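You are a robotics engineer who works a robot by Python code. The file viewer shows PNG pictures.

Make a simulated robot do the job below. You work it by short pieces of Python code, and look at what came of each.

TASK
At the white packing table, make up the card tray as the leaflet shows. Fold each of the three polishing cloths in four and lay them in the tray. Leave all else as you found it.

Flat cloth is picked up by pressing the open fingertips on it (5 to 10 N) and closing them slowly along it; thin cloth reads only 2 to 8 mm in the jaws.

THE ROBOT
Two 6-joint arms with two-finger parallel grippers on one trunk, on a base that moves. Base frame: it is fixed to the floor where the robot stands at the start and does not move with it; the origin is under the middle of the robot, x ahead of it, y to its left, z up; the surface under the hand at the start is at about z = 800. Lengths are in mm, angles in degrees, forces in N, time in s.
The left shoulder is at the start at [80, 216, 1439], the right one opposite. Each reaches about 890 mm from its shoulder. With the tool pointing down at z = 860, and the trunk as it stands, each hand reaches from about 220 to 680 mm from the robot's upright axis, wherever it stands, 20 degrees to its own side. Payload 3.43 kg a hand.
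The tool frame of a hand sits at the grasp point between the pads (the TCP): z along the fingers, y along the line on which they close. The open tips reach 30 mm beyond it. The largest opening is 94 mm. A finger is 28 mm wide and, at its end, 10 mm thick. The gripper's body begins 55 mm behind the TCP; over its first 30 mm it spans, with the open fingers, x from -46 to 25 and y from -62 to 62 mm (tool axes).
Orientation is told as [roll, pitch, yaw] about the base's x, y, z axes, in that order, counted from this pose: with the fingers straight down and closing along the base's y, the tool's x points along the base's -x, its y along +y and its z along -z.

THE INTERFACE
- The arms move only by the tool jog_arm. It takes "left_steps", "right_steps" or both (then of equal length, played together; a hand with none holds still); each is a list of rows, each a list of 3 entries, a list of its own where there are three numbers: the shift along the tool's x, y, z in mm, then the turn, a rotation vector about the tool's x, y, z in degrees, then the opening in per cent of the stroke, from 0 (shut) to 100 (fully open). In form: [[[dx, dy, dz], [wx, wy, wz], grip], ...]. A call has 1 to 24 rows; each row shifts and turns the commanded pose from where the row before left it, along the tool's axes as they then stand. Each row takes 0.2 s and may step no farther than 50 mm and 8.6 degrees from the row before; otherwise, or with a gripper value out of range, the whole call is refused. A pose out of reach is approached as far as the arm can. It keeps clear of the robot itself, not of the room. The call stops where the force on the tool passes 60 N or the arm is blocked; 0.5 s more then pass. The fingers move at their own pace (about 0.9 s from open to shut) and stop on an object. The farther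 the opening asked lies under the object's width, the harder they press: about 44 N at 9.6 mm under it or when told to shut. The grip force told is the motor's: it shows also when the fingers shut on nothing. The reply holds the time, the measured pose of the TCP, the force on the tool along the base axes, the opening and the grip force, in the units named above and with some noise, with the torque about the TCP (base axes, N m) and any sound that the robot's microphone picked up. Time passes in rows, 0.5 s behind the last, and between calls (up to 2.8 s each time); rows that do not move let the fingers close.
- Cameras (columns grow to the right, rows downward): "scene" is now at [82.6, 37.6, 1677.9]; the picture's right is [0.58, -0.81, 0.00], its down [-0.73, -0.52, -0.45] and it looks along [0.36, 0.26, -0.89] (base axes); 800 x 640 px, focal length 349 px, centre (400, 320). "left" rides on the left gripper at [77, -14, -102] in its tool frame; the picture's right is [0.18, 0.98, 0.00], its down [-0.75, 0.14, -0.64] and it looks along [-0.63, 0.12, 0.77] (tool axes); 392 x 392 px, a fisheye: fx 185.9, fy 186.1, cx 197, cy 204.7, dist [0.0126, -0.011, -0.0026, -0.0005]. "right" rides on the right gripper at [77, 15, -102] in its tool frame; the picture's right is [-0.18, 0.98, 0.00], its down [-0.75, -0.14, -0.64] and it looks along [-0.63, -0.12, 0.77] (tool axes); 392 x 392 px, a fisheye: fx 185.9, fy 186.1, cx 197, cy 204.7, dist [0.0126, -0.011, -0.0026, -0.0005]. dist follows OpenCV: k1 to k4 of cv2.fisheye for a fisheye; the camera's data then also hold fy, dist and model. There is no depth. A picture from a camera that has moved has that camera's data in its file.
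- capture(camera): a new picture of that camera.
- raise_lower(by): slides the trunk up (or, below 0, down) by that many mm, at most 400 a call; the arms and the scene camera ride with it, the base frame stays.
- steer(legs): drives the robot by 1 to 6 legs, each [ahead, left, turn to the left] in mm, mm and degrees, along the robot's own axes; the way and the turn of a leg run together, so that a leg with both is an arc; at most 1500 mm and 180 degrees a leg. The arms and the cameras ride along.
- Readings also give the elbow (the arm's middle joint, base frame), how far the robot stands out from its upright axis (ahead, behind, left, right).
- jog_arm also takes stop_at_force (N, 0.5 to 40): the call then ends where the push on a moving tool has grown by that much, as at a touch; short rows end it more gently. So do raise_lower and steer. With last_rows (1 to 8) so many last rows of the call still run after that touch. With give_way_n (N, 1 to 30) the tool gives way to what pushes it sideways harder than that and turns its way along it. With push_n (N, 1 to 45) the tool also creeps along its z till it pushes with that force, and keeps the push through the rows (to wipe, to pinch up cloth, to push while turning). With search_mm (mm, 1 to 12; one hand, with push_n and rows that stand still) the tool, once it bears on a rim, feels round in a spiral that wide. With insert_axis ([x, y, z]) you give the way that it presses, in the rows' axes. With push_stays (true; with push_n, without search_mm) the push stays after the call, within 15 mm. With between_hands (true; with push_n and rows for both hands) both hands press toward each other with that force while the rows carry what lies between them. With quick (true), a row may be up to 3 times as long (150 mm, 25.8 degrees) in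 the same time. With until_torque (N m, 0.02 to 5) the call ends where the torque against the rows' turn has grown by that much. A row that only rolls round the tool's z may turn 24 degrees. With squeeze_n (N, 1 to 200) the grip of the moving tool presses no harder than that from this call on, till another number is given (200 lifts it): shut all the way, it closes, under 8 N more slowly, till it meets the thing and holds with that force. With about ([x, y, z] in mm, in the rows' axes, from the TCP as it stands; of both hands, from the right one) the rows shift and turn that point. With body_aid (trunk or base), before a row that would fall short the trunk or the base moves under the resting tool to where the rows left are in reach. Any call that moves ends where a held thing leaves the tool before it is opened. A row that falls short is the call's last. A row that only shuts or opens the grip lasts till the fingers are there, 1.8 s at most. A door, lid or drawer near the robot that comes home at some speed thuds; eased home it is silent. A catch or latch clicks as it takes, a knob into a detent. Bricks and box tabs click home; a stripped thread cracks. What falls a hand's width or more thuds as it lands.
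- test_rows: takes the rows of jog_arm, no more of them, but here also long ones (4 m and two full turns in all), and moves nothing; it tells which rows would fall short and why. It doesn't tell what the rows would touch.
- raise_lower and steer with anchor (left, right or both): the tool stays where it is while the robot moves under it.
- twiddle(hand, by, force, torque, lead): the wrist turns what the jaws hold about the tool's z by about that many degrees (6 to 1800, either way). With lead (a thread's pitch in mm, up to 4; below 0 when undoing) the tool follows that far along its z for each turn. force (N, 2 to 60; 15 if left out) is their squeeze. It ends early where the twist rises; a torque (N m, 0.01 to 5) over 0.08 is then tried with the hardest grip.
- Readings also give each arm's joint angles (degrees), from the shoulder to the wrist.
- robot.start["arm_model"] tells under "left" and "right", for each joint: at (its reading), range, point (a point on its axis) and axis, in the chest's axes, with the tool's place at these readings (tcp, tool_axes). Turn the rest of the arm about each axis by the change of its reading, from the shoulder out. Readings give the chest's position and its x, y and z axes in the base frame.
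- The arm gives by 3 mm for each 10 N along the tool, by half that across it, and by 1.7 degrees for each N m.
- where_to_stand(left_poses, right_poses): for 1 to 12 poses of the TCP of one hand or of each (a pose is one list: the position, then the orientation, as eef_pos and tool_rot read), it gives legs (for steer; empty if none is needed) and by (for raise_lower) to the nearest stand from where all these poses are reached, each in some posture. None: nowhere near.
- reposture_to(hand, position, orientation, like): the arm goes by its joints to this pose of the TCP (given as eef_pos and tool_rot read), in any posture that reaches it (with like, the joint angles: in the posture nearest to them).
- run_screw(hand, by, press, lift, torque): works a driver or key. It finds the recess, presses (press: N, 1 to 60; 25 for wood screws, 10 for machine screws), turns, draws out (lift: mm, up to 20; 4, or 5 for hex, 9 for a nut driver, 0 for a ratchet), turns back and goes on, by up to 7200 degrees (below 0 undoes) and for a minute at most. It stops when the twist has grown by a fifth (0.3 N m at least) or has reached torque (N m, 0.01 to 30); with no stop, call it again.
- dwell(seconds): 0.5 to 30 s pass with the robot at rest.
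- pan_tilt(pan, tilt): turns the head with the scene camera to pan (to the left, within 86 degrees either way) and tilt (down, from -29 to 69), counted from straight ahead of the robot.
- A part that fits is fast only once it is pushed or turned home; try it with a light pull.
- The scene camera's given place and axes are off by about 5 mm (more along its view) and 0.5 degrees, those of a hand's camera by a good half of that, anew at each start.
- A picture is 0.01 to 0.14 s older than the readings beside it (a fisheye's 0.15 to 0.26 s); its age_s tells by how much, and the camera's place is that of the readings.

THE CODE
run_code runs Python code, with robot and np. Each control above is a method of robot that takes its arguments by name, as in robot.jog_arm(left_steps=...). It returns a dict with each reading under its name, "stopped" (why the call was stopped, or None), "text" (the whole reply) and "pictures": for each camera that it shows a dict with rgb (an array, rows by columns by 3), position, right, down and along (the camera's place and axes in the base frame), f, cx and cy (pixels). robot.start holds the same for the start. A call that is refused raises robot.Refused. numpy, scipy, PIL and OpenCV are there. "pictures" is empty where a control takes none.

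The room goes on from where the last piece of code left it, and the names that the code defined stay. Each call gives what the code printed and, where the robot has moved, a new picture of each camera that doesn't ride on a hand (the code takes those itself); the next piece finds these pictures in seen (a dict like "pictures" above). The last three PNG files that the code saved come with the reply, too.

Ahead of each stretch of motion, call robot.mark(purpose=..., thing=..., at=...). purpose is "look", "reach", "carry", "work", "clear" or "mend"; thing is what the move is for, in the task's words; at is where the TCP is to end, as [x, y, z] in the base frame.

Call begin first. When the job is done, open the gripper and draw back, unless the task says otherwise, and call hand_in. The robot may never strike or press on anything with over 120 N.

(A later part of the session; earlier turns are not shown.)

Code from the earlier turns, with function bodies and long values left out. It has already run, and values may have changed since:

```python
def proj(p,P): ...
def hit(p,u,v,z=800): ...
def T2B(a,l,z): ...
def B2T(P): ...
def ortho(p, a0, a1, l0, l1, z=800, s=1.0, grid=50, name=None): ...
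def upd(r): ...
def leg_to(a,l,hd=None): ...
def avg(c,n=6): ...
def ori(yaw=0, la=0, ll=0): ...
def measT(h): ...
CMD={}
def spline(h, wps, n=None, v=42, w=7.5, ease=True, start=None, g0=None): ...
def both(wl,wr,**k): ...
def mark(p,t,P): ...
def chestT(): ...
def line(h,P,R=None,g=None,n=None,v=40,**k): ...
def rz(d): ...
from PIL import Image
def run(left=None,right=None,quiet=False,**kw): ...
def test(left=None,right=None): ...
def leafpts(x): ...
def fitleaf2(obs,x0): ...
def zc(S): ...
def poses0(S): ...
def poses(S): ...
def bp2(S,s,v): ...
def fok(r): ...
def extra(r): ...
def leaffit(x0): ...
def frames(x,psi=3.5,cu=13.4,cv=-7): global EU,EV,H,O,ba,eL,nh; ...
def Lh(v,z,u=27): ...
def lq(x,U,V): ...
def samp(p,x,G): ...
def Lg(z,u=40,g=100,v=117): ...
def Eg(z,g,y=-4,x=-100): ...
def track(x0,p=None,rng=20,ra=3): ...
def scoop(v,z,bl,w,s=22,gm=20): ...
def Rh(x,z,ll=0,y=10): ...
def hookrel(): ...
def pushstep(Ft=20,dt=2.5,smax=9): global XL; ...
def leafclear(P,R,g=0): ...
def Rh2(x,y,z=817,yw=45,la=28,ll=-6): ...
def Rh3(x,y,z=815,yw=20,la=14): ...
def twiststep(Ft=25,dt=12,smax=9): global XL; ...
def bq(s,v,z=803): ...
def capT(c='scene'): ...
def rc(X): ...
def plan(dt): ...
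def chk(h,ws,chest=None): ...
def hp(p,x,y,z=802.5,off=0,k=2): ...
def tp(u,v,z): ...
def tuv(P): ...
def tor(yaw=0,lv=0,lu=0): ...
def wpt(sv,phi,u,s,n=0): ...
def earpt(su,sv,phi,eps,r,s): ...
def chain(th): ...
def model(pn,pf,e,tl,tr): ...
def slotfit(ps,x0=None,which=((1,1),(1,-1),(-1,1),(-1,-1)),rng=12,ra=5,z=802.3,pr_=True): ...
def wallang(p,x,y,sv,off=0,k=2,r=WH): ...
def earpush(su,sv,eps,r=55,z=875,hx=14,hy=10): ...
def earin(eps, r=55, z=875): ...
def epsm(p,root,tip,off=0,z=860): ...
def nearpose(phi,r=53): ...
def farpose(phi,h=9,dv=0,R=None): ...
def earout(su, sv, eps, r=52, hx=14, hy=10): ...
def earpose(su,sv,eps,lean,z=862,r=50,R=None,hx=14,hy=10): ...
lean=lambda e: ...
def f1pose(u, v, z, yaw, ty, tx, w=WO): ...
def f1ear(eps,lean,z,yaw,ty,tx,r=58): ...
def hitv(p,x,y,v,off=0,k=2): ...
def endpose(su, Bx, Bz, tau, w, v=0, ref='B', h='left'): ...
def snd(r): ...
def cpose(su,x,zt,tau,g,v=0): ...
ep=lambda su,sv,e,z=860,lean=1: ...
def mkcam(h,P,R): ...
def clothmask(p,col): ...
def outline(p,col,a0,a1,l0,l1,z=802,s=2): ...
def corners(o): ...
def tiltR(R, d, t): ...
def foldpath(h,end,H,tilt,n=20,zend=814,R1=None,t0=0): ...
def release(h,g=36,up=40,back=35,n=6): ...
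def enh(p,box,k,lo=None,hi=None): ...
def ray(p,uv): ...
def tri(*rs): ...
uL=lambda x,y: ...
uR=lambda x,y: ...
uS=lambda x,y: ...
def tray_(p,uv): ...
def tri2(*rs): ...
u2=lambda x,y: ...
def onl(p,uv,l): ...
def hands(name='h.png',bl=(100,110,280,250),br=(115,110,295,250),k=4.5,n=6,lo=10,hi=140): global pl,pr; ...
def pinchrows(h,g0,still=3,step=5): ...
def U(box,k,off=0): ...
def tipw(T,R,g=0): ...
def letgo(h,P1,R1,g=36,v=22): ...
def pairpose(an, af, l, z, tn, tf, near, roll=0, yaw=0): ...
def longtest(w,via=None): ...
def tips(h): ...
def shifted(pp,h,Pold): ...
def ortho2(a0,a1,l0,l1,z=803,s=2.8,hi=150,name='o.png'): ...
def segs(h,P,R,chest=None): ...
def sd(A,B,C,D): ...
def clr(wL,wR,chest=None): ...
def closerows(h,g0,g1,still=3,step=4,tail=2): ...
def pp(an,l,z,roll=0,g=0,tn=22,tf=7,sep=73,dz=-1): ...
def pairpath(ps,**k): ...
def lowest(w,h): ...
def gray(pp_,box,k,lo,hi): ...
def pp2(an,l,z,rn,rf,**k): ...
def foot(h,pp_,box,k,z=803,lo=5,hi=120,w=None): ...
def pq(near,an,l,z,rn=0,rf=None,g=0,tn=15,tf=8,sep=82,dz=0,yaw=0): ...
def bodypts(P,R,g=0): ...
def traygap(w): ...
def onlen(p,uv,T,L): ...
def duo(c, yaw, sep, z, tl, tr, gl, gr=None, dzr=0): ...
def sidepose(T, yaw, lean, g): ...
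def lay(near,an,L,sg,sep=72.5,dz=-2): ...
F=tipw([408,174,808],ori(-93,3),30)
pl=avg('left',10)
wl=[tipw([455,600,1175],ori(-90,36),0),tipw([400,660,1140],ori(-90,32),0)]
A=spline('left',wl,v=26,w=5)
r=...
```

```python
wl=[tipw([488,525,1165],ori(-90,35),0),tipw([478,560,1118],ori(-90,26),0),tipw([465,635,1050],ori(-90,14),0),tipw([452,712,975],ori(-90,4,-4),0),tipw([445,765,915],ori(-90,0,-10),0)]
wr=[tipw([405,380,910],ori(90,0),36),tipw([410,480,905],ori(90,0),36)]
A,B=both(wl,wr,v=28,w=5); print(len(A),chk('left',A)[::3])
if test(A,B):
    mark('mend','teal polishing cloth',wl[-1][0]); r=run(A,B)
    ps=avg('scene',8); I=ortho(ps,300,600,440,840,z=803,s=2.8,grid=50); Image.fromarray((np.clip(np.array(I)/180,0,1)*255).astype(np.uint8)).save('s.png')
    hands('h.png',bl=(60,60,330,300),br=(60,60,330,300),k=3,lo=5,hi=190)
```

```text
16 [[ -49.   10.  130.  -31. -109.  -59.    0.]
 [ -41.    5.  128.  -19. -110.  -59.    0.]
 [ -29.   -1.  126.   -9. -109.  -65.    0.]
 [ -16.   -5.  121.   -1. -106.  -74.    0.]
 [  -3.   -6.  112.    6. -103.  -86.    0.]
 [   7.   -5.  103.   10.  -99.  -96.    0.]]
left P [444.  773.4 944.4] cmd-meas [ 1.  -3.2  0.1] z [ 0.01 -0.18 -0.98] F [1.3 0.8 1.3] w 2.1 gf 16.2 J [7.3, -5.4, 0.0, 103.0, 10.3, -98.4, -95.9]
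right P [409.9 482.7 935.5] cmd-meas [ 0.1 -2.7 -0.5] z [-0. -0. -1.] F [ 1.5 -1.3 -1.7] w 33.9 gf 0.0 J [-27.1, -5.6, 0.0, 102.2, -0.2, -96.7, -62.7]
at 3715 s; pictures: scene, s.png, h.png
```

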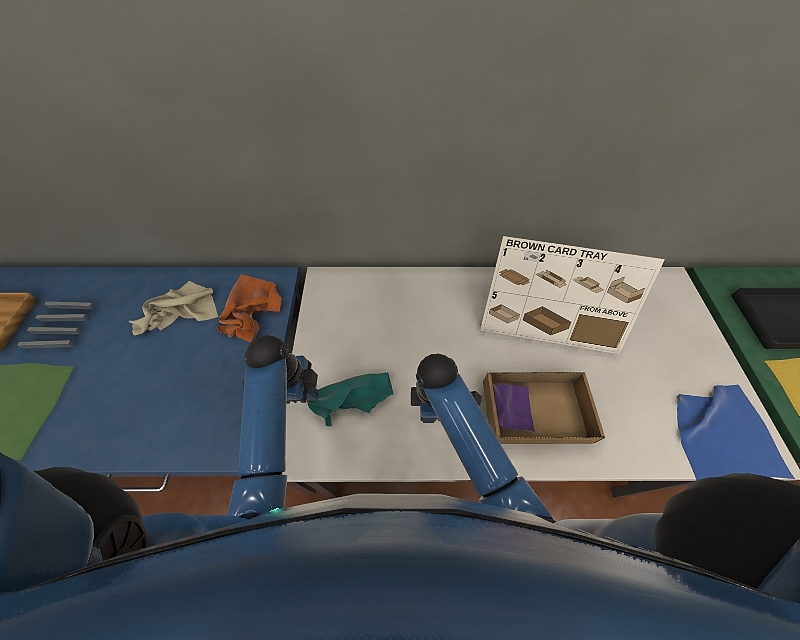

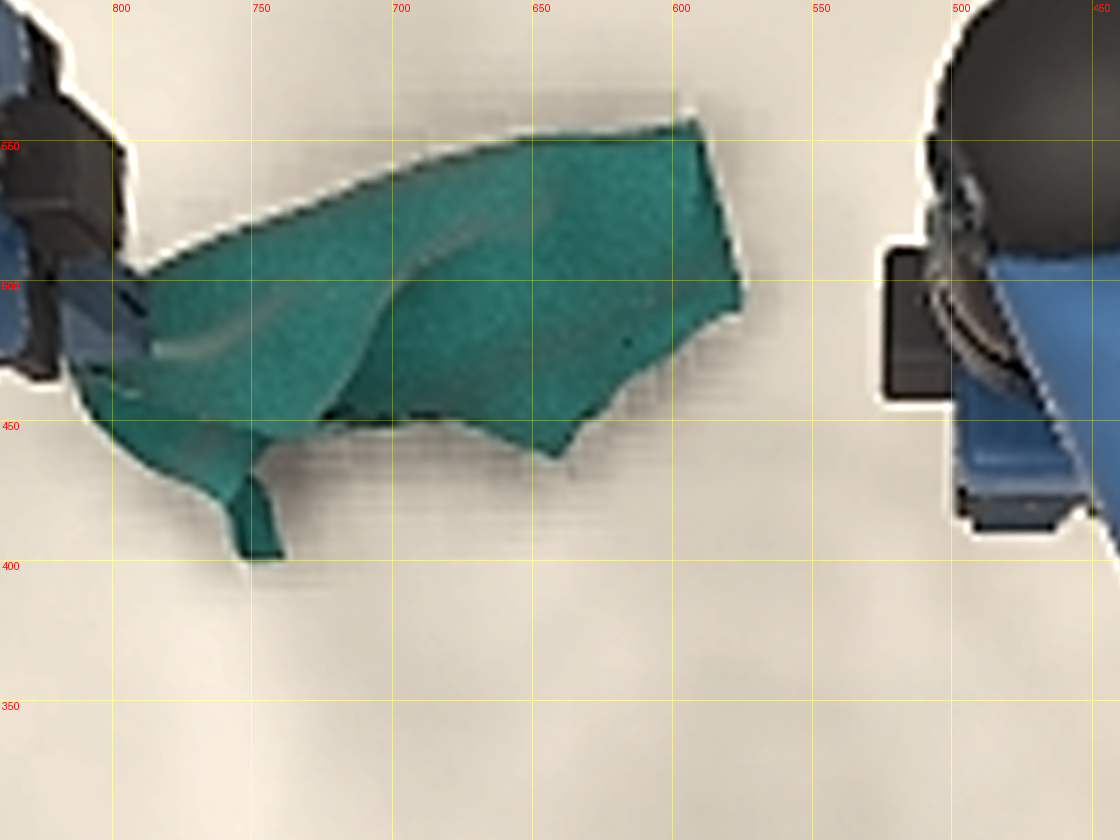

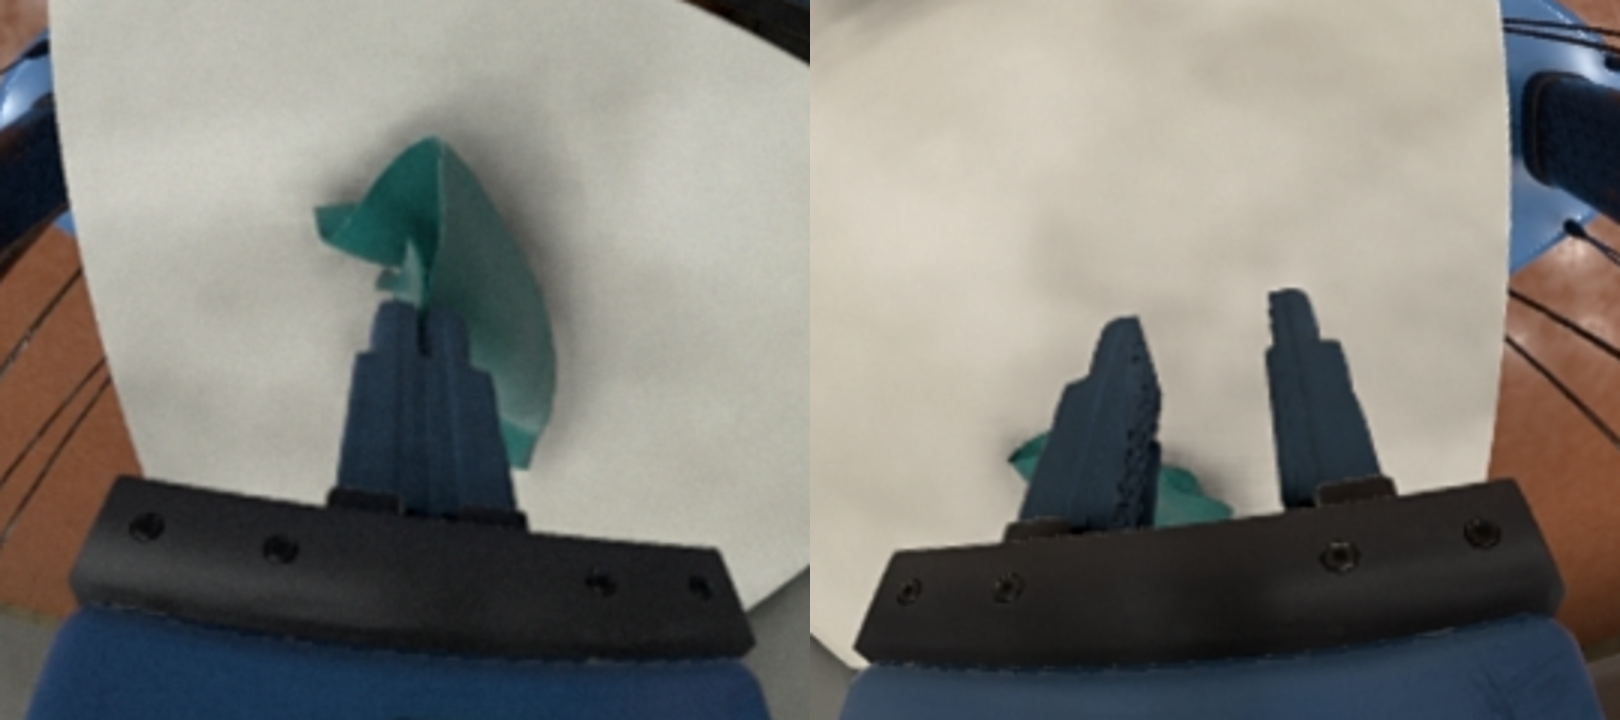

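```python
wr=[tipw([440,590,890],ori(85,0),36),tipw([455,640,868],ori(80,0),36)]
B=spline('right',wr,v=28,w=6); print(clr(CMD['left']+(0,),wr[-1]))
if test(None,B):
    mark('mend','teal polishing cloth',wr[-1][0]); r=run(None,B)
    pr=avg('right',10); pl=avg('left',6); foot('right',pr,(100,60,300,240),5.5,hi=150).save('h.png')
    I=ortho(pr,380,580,540,760,z=806,s=4.5,grid=25); Image.fromarray((np.clip(np.array(I)/150,0,1)*255).astype(np.uint8)).save('o.png')
```

```text
[171. 156. 171. -99. -85. -95. -37.  69.   0.]
right P [454.8 642.1 897.8] cmd-meas [ 0.2 -2.1  0.2] z [ 0.  0. -1.] F [ 0.2 -2.4 -1.4] w 33.9 gf 0.0 J [-42.6, 16.3, 0.0, 68.7, 0.0, -85.0, -37.0]
at 3717 s; pictures: scene, h.png, o.png
```

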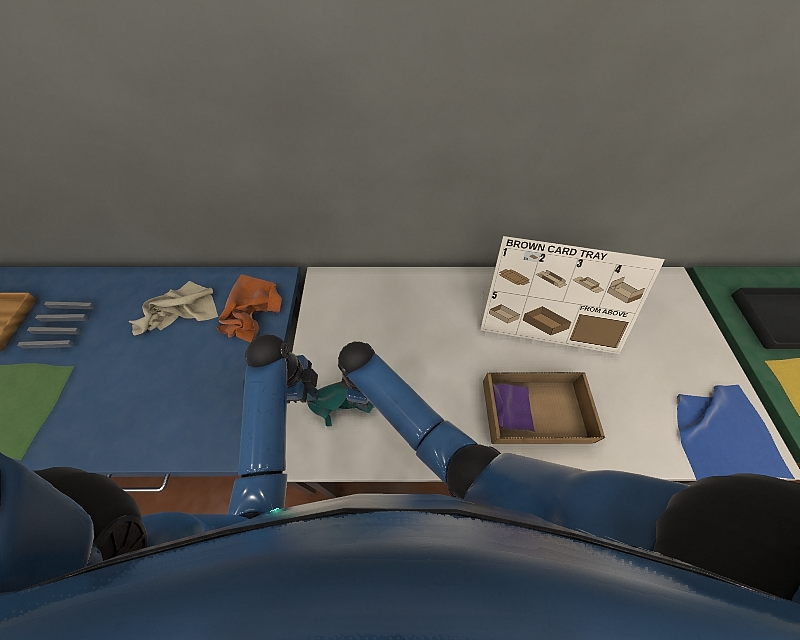

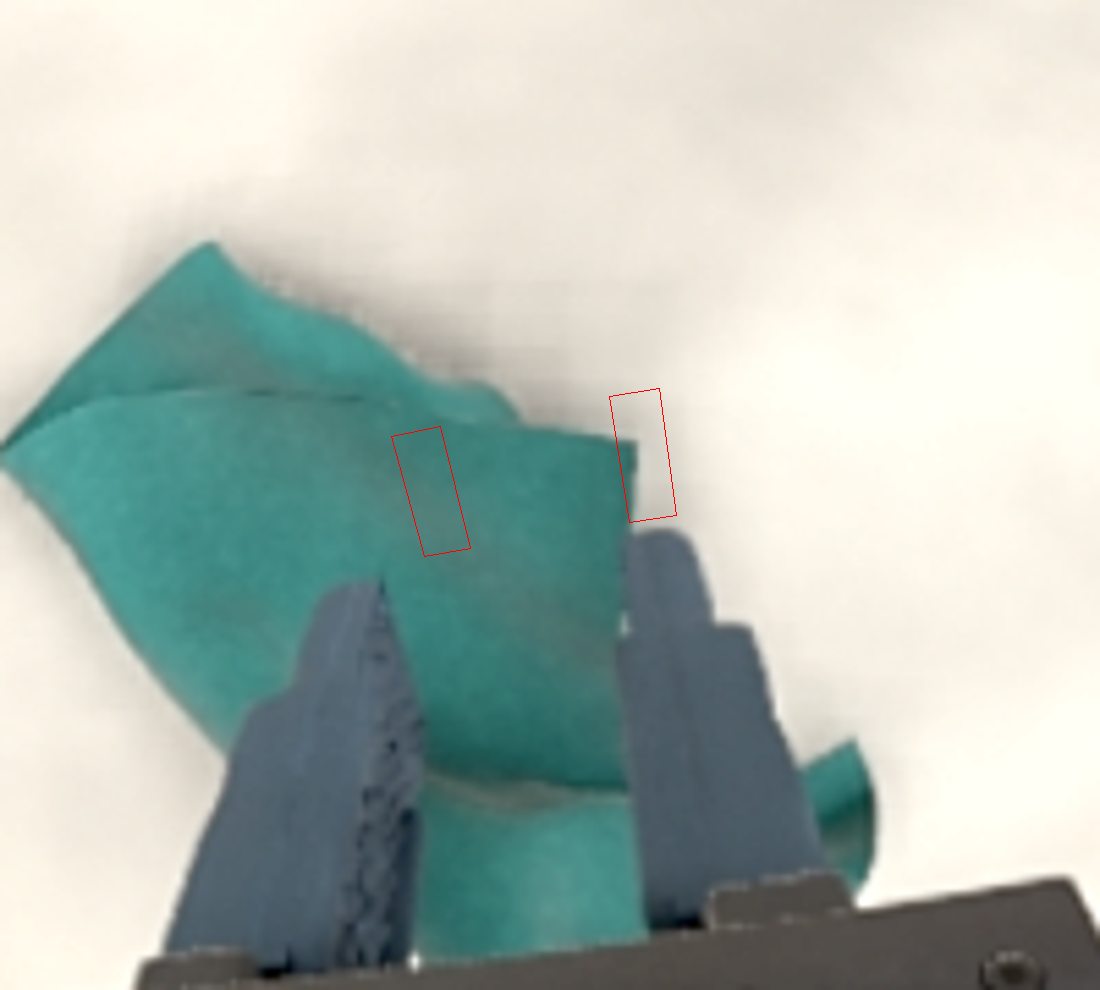

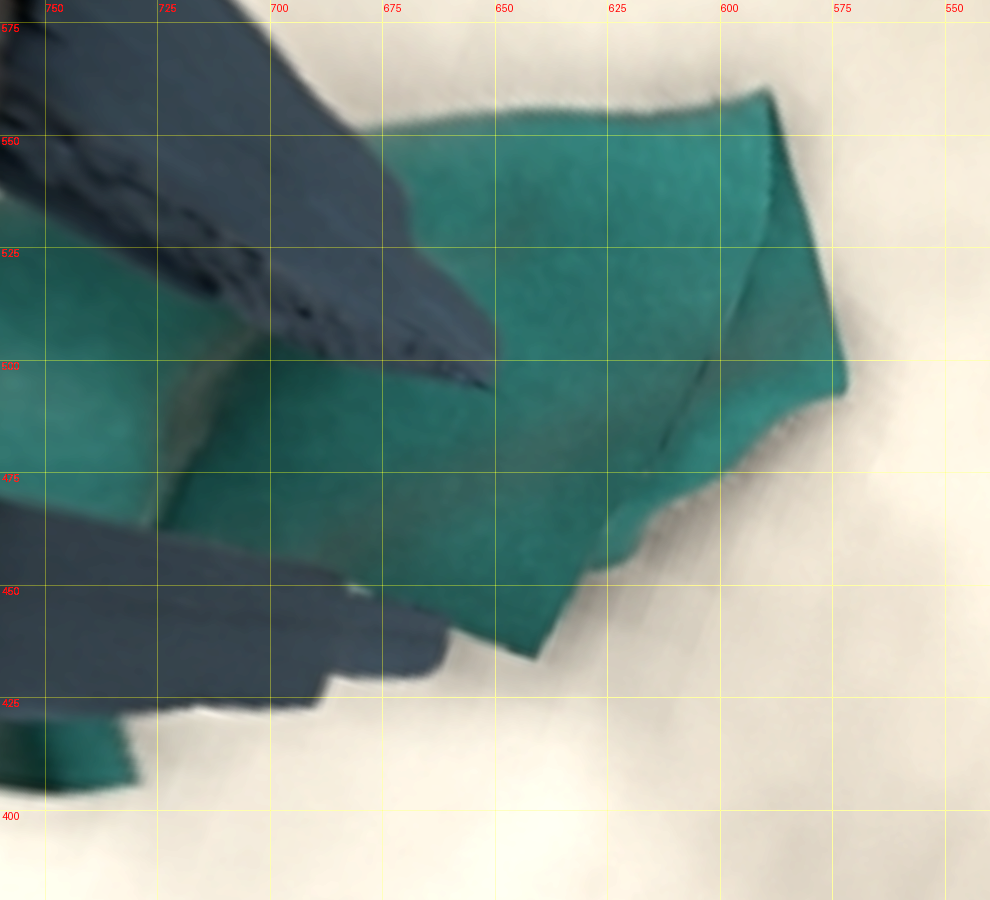

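```python
R_=rz(-24)@ori(90,2.5)
wr=[tipw([460,649,835],R_,30),tipw([460.5,650,806],R_,30)]
B=spline('right',wr,v=16,w=6)
mark('mend','teal polishing cloth',wr[-1][0]); r=run(None,B)
r=run(None,pinchrows('right',30,step=5),push_n=8)
pr=avg('right',10); gray(pr,(120,90,290,230),6,5,150).save('h.png')
```

```text
right P [459.5 653.  835.5] cmd-meas [-0.2 -2.4  0.5] z [ 0.04 -0.02 -1.  ] F [ 0.8 -1.7 -0.1] w 27.6 gf 0.0 J [-44.2, 22.2, 0.0, 47.8, -2.5, -69.0, -20.8]
right P [460.  654.1 833. ] cmd-meas [ 0.2  0.  -2.4] z [ 0.05 -0.01 -1.  ] F [-1.  -0.2  8. ] w 8.4 gf 15.6 J [-44.3, 22.6, 0.0, 46.6, -2.6, -67.8, -20.8]
at 3731 s; pictures: scene, h.png
```

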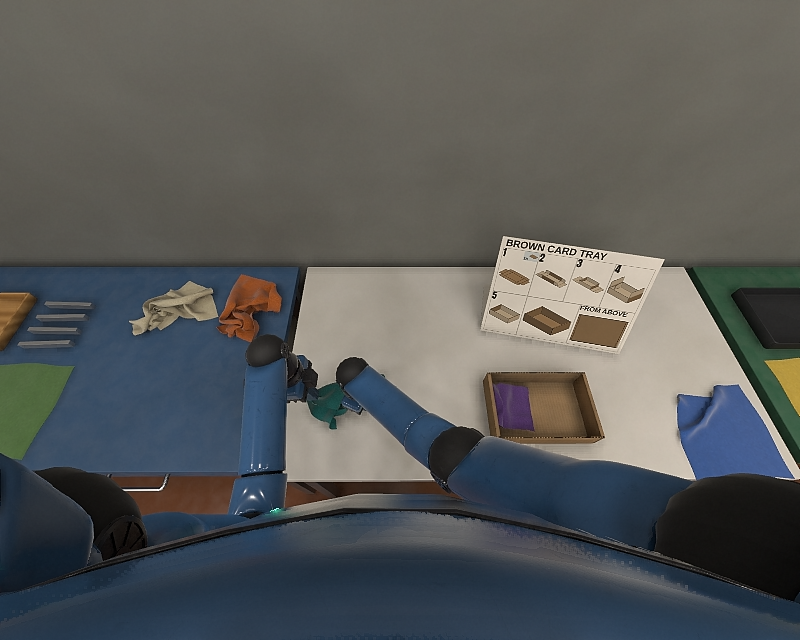

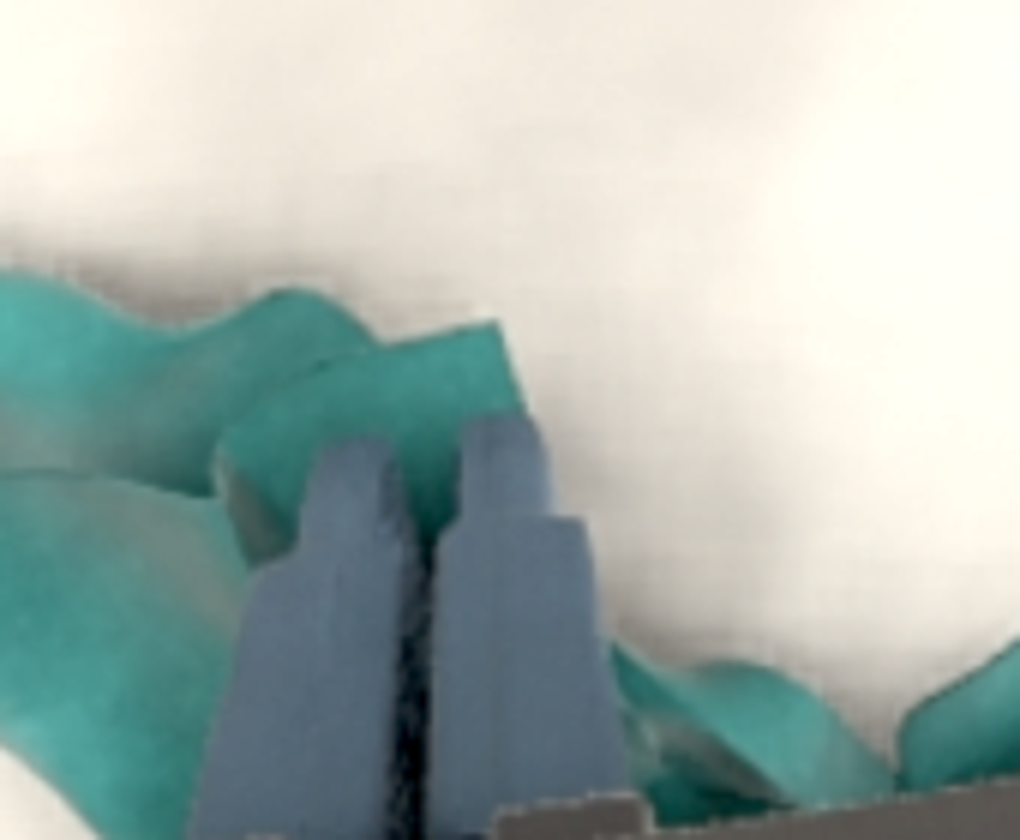

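```python
P,R=CMD['right']
r=run(None,[(P+[0,0,5],R,0),(P+[0,0,14],R,0),(P+[0,0,24],R,0),(P+[0,0,30],R,0),(P+[0,0,30],R,0)])
pr=avg('right',10); gray(pr,(110,80,290,230),6,5,150).save('h.png')
```

```text
right P [459.7 652.3 858.7] cmd-meas [0.5 1.8 1.9] z [ 0.04 -0.02 -1.  ] F [ 0.2 -1.4 -0.4] w 1.8 gf 43.6 J [-44.3, 19.9, 0.0, 55.9, -2.8, -75.0, -21.0]
at 3733 s; pictures: scene, h.png
```

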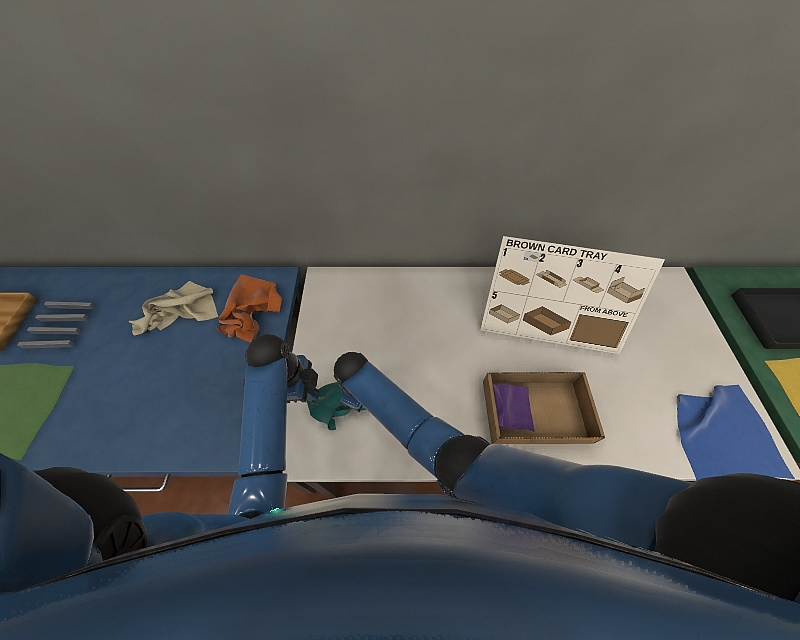

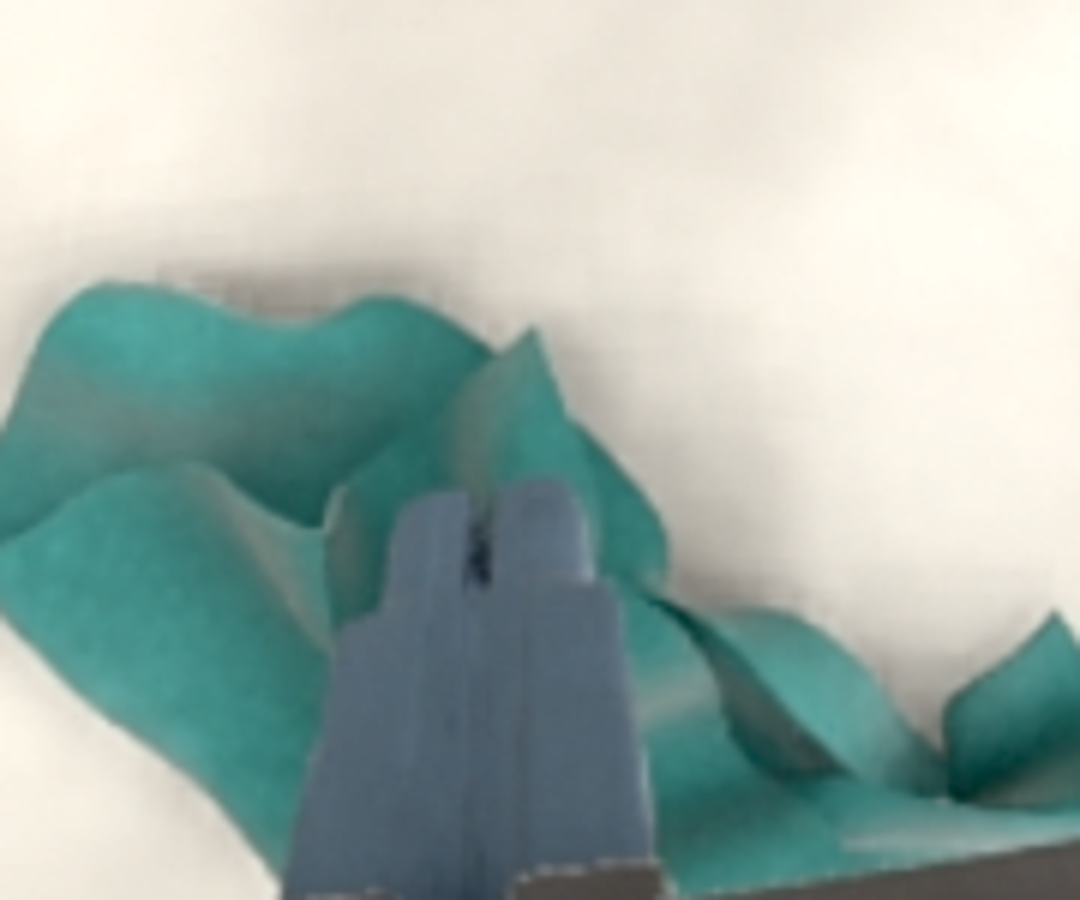

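```python
wl=[tipw([440,750,950],ori(-90,2,-6),0),tipw([400,715,1025],ori(-90,11),0),tipw([340,694,1056],ori(-90,16),0)]
wr=[tipw([448,615,915],ori(78,4),0),tipw([400,540,1020],ori(88,11),0),tipw([340,506,1056],ori(90,16),0)]
A,B=both(wl,wr,v=26,w=6); print(len(A),[round(float(np.linalg.norm(x[0]-y[0]))) for x,y in zip(A,B)])
if test(A,B):
    mark('mend','teal polishing cloth',wl[-1][0]); r=run(A,B)
    ps=avg('scene',8); enh(ps,(300,380,450,470),8,10,190).save('s.png')
    hands('h.png',bl=(100,30,330,230),br=(100,30,330,230),k=3.5,lo=5,hi=190)
```

```text
14 [143, 141, 139, 140, 141, 145, 150, 156, 163, 169, 175, 181, 185, 188]
left P [ 331.4  696.4 1085.8] cmd-meas [ 0.4 -2.4 -1. ] z [ 0.27 -0.01 -0.96] F [ 0.9 -2.5  0.8] w 2.1 gf 16.5 J [-24.8, -26.7, 0.0, 145.0, -6.3, -103.6, -67.7]
right P [ 332.1  507.1 1085.6] cmd-meas [-0.3 -1.1 -0.8] z [ 0.27 -0.   -0.96] F [-0.7  3.3 -2.1] w 1.8 gf 44.6 J [-48.2, -15.3, 0.0, 137.3, -12.7, -111.1, -47.0]
at 3739 s; pictures: scene, s.png, h.png
```

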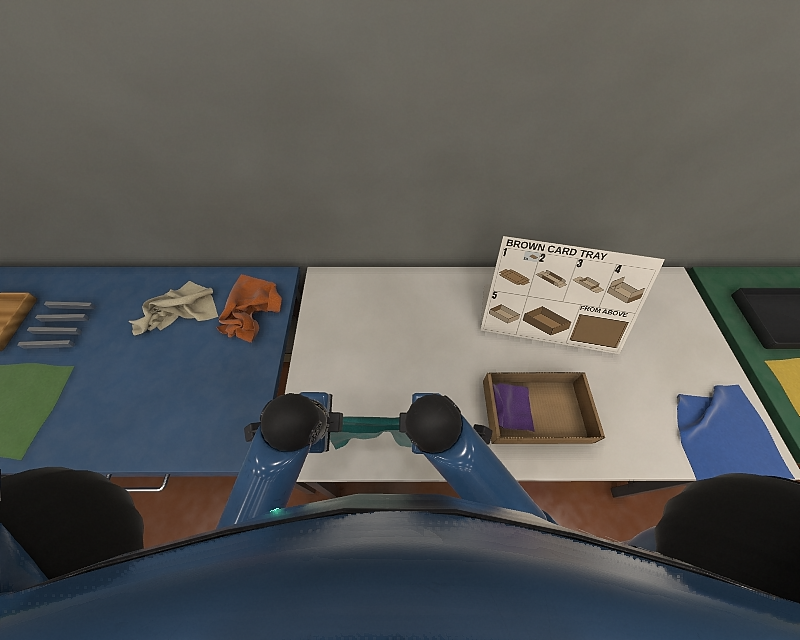

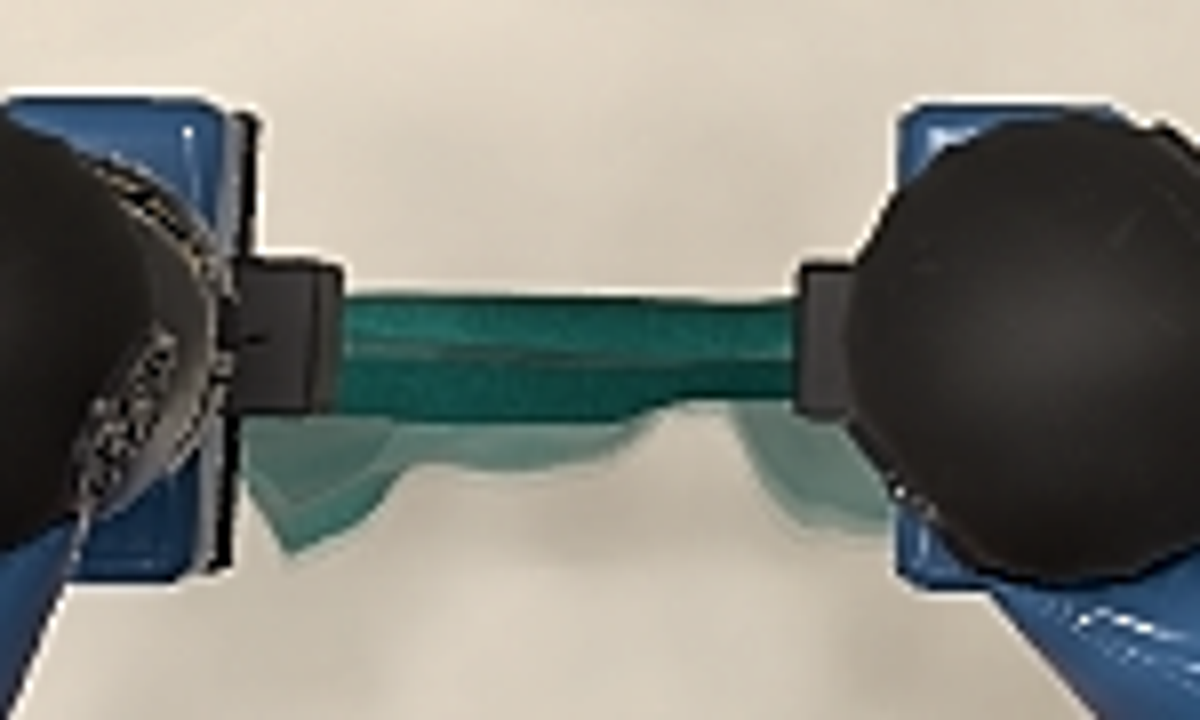

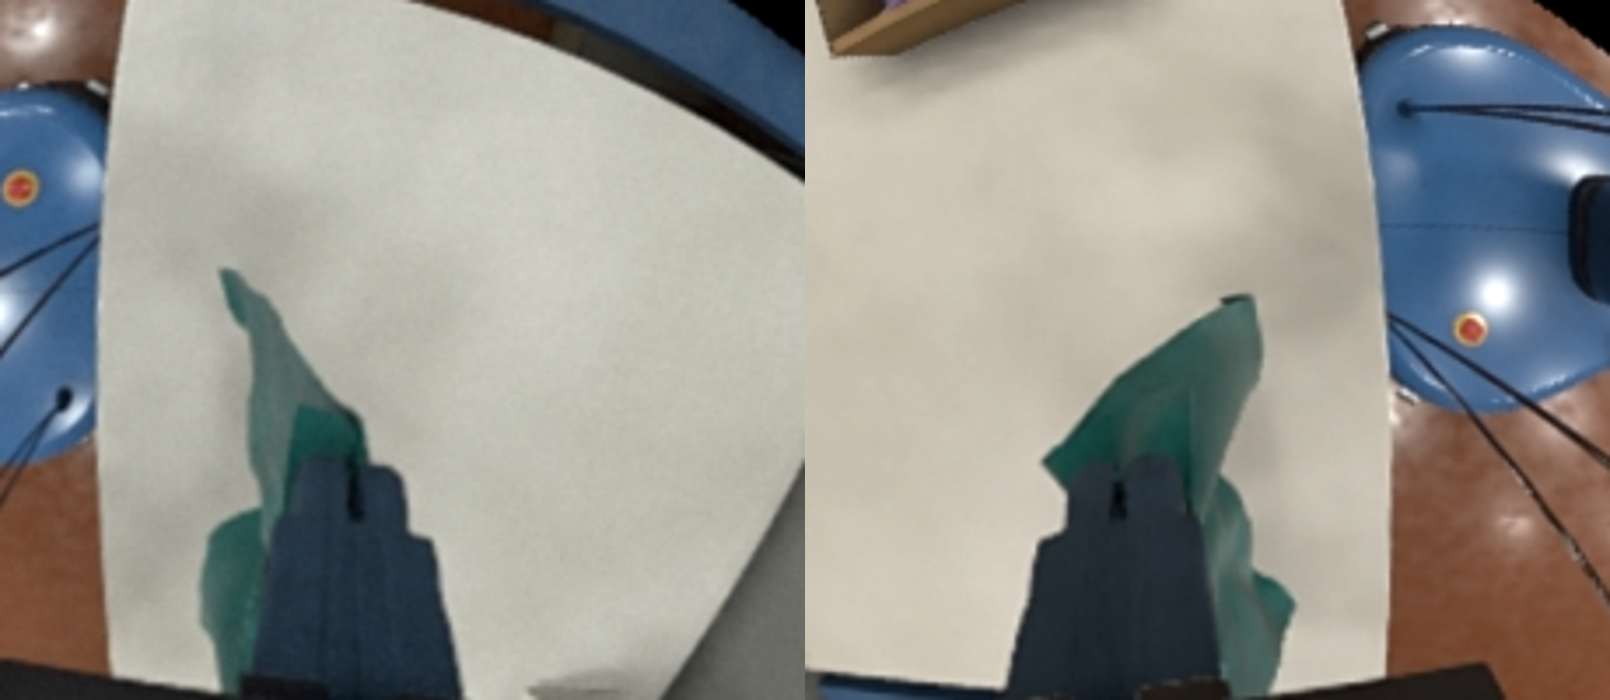

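```python
mark('work','teal polishing cloth',[475,694,912])
r=upd(robot.steer(legs=[leg_to(-68,580)])); print(r['stopped'],extra(r))
for h in('left','right'): CMD[h]=measT(h)
a0=tips('left')[0]; lc=(tips('left')[1]+tips('right')[1])/2; print(tips('left'),tips('right'))
lc2=lc-25
path=[(a0-3,1010,12,lc-8),(a0+3,972,8,lc-20),(a0+30,960,4,lc2)]
wl=[tipw([a,l+93.8,z],ori(-90,t),0) for (a,z,t,l) in path]
wr=[tipw([a,l-93.8,z],ori(90,t),0) for (a,z,t,l) in path]
A,B=both(wl,wr,v=22); print(len(A))
if test(A,B):
    r=run(A,B)
    hands('h.png',bl=(100,30,330,230),br=(100,30,330,230),k=3.5,lo=5,hi=190)
    ps=avg('scene',8); enh(ps,(310,390,460,480),8,10,190).save('s.png')
```

```text
None []
[ 225.76355065  726.04891436 1057.3493427 ] [ 225.94485629  537.15010493 1057.24780466]
7
left P [257.  699.8 989.7] cmd-meas [-3.3  0.6  0.2] z [ 0.07 -0.   -1.  ] F [0.5 0.5 1.6] w 2.1 gf 15.7 J [-23.0, -16.3, 0.0, 121.5, -1.4, -101.3, -67.4]
right P [257.4 512.  989.8] cmd-meas [-3.7  0.8  0.1] z [ 0.07  0.   -1.  ] F [-0.3  0.5 -1.7] w 1.8 gf 44.1 J [-32.1, -12.7, 0.0, 118.5, -2.0, -102.3, -58.2]
at 3747 s; pictures: scene, h.png, s.png
```

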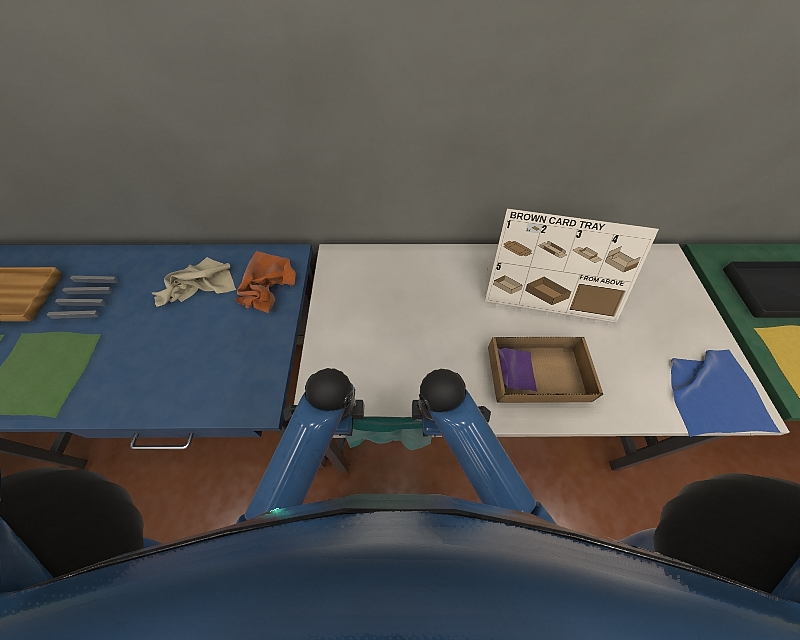

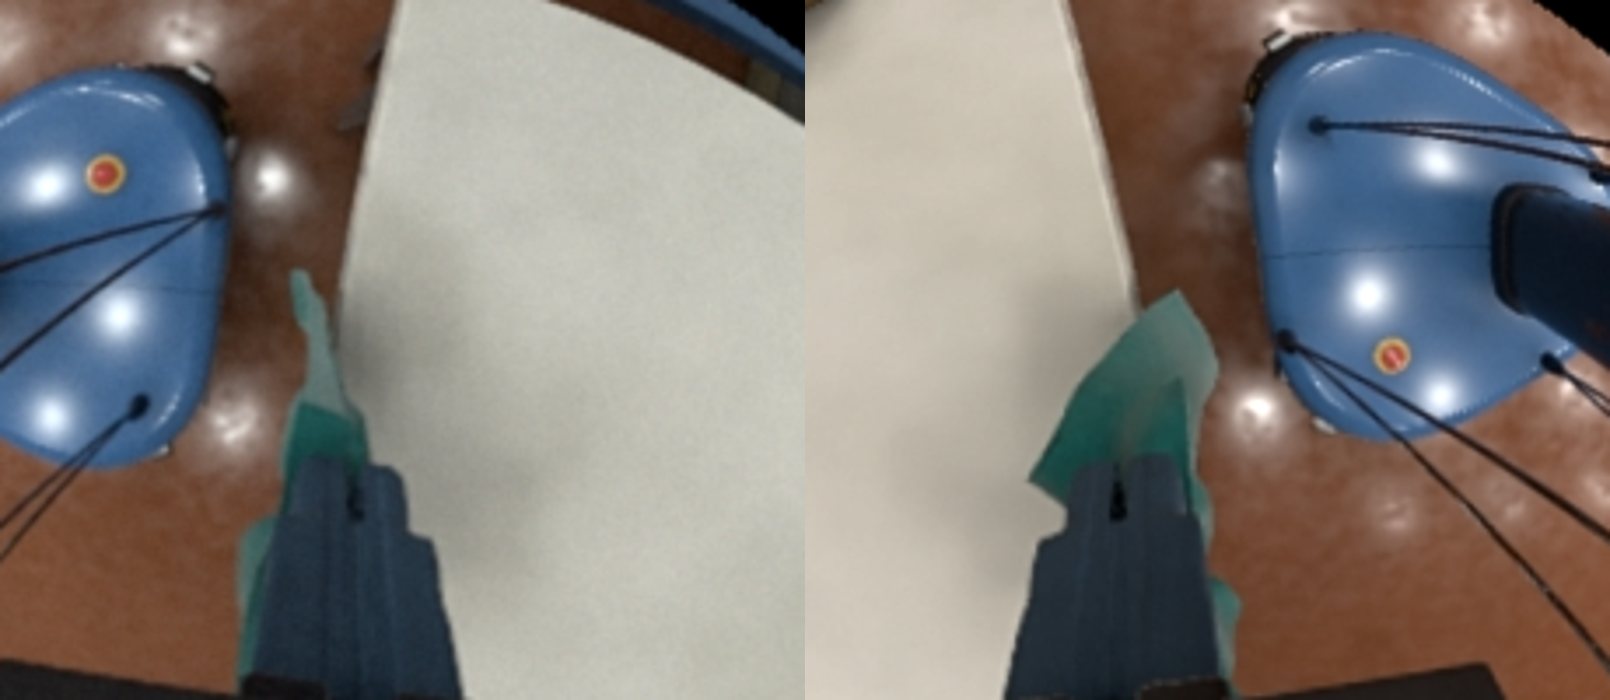

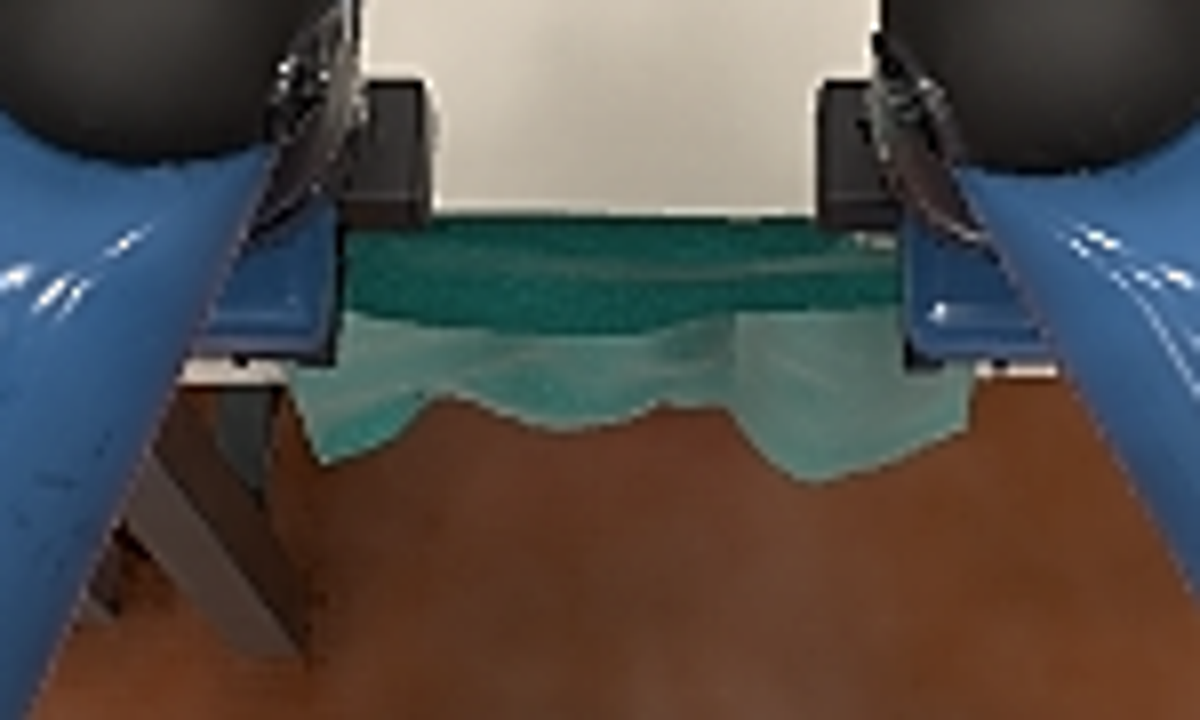

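```python
r=upd(robot.steer(legs=[leg_to(44,578)])); print(r['stopped'],extra(r))
for h in('left','right'): CMD[h]=measT(h)
print(tips('left'),tips('right')); lc=(tips('left')[1]+tips('right')[1])/2
path=[(410,925,0),(455,892,-6),(495,874,-10)]
wl=[tipw([a,lc+93.8,z],ori(-90,t),0) for (a,z,t) in path]
wr=[tipw([a,lc-93.8,z],ori(90,t),0) for (a,z,t) in path]
A,B=both(wl,wr,v=22); print(len(A))
if test(A,B):
    mark('work','teal polishing cloth',wl[-1][0]); r=run(A,B)
ps=avg('scene',8); I=ortho(ps,270,570,430,780,z=803,s=3,grid=50); Image.fromarray((np.clip(np.array(I)/180,0,1)*255).astype(np.uint8)).save('s.png')
hands('h.png',bl=(40,70,260,240),br=(140,70,360,240),k=3.8,lo=5,hi=170)
```

```text
None []
[367.14110343 697.03993545 960.58074796] [367.43784322 509.37551178 960.57695881]
9
left P [501.9 696.8 902.9] cmd-meas [-1.7  0.2  0.6] z [-0.18  0.   -0.98] F [ 1.1 -0.5  1.8] w 2.1 gf 16.1 J [-13.4, 12.0, 0.0, 74.9, 2.3, -96.9, -76.6]
right P [502.5 509.7 903. ] cmd-meas [-2.3 -0.3  0.5] z [-0.18 -0.   -0.98] F [ 1.3  1.1 -0.5] w 1.8 gf 43.7 J [-19.3, 14.4, 0.0, 71.8, 3.3, -95.7, -70.7]
at 3751 s; pictures: scene, s.png, h.png
```

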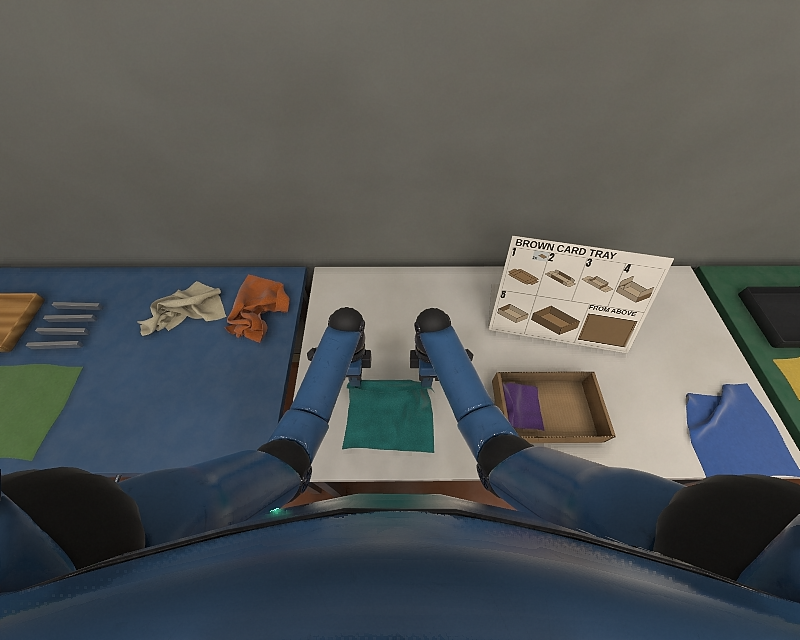

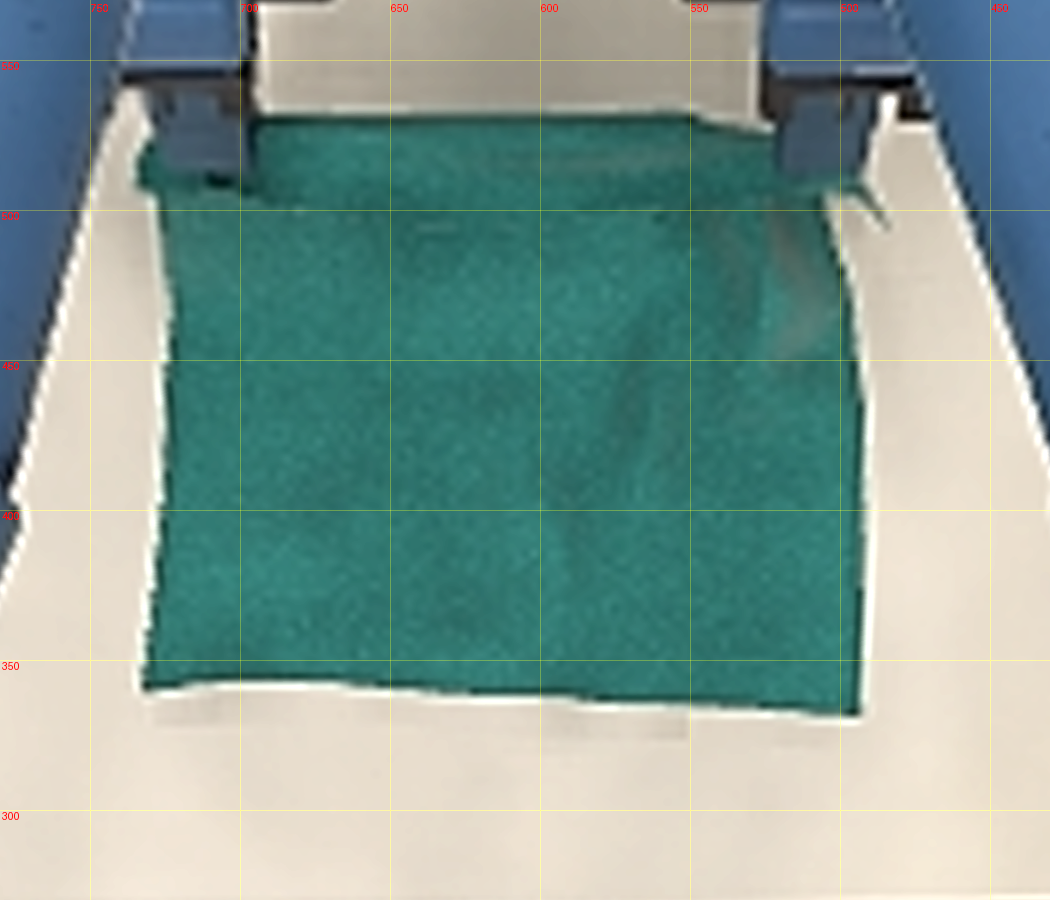

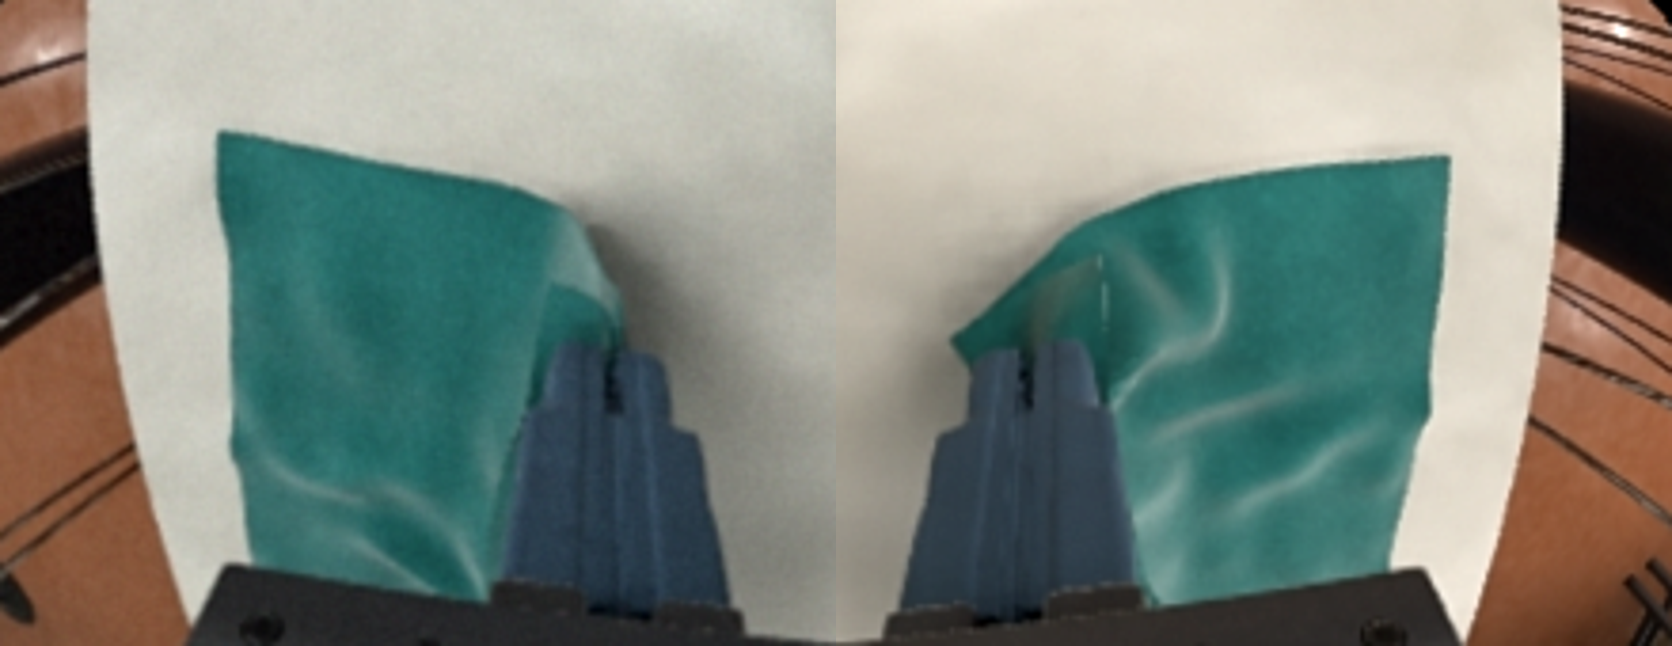

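```python
ul=U((40,70,260,240),3.8); ur=U((140,70,360,240),3.8,836); us_=lambda x,y:proj(ps,T2B(570-y/3,780-x/3,803))
print('NL',B2T(hit(pl,*ul(218,131),802)).round(1),'NR',B2T(hit(pr,*ur(1450,156),802)).round(1))
print('held R',tri2(tray_(pr,ur(1101,256)),tray_(ps,us_(888,228))),'held L',tri2(tray_(pl,ul(548,285)),tray_(ps,us_(140,188))))
print(tips('left'),tips('right'))
A=gray(pl,(160,110,230,190),9,5,170); B=gray(pr,(160,110,230,190),9,5,170)
I=Image.new('RGB',(A.width*2,A.height)); I.paste(A,(0,0)); I.paste(B,(A.width,0)); I.save('h.png')
```

```text
NL [345.3 728.1 802. ] NR [339.8 488.8 802. ]
held R (array([477.2, 488.7, 848.8]), [0.1, 0.1]) held L (array([480.9, 721.5, 873.4]), [0.7, 0.7])
[495.         697.00772362 874.        ] [495.         509.40772362 874.        ]
at 3751 s; pictures: h.png
```

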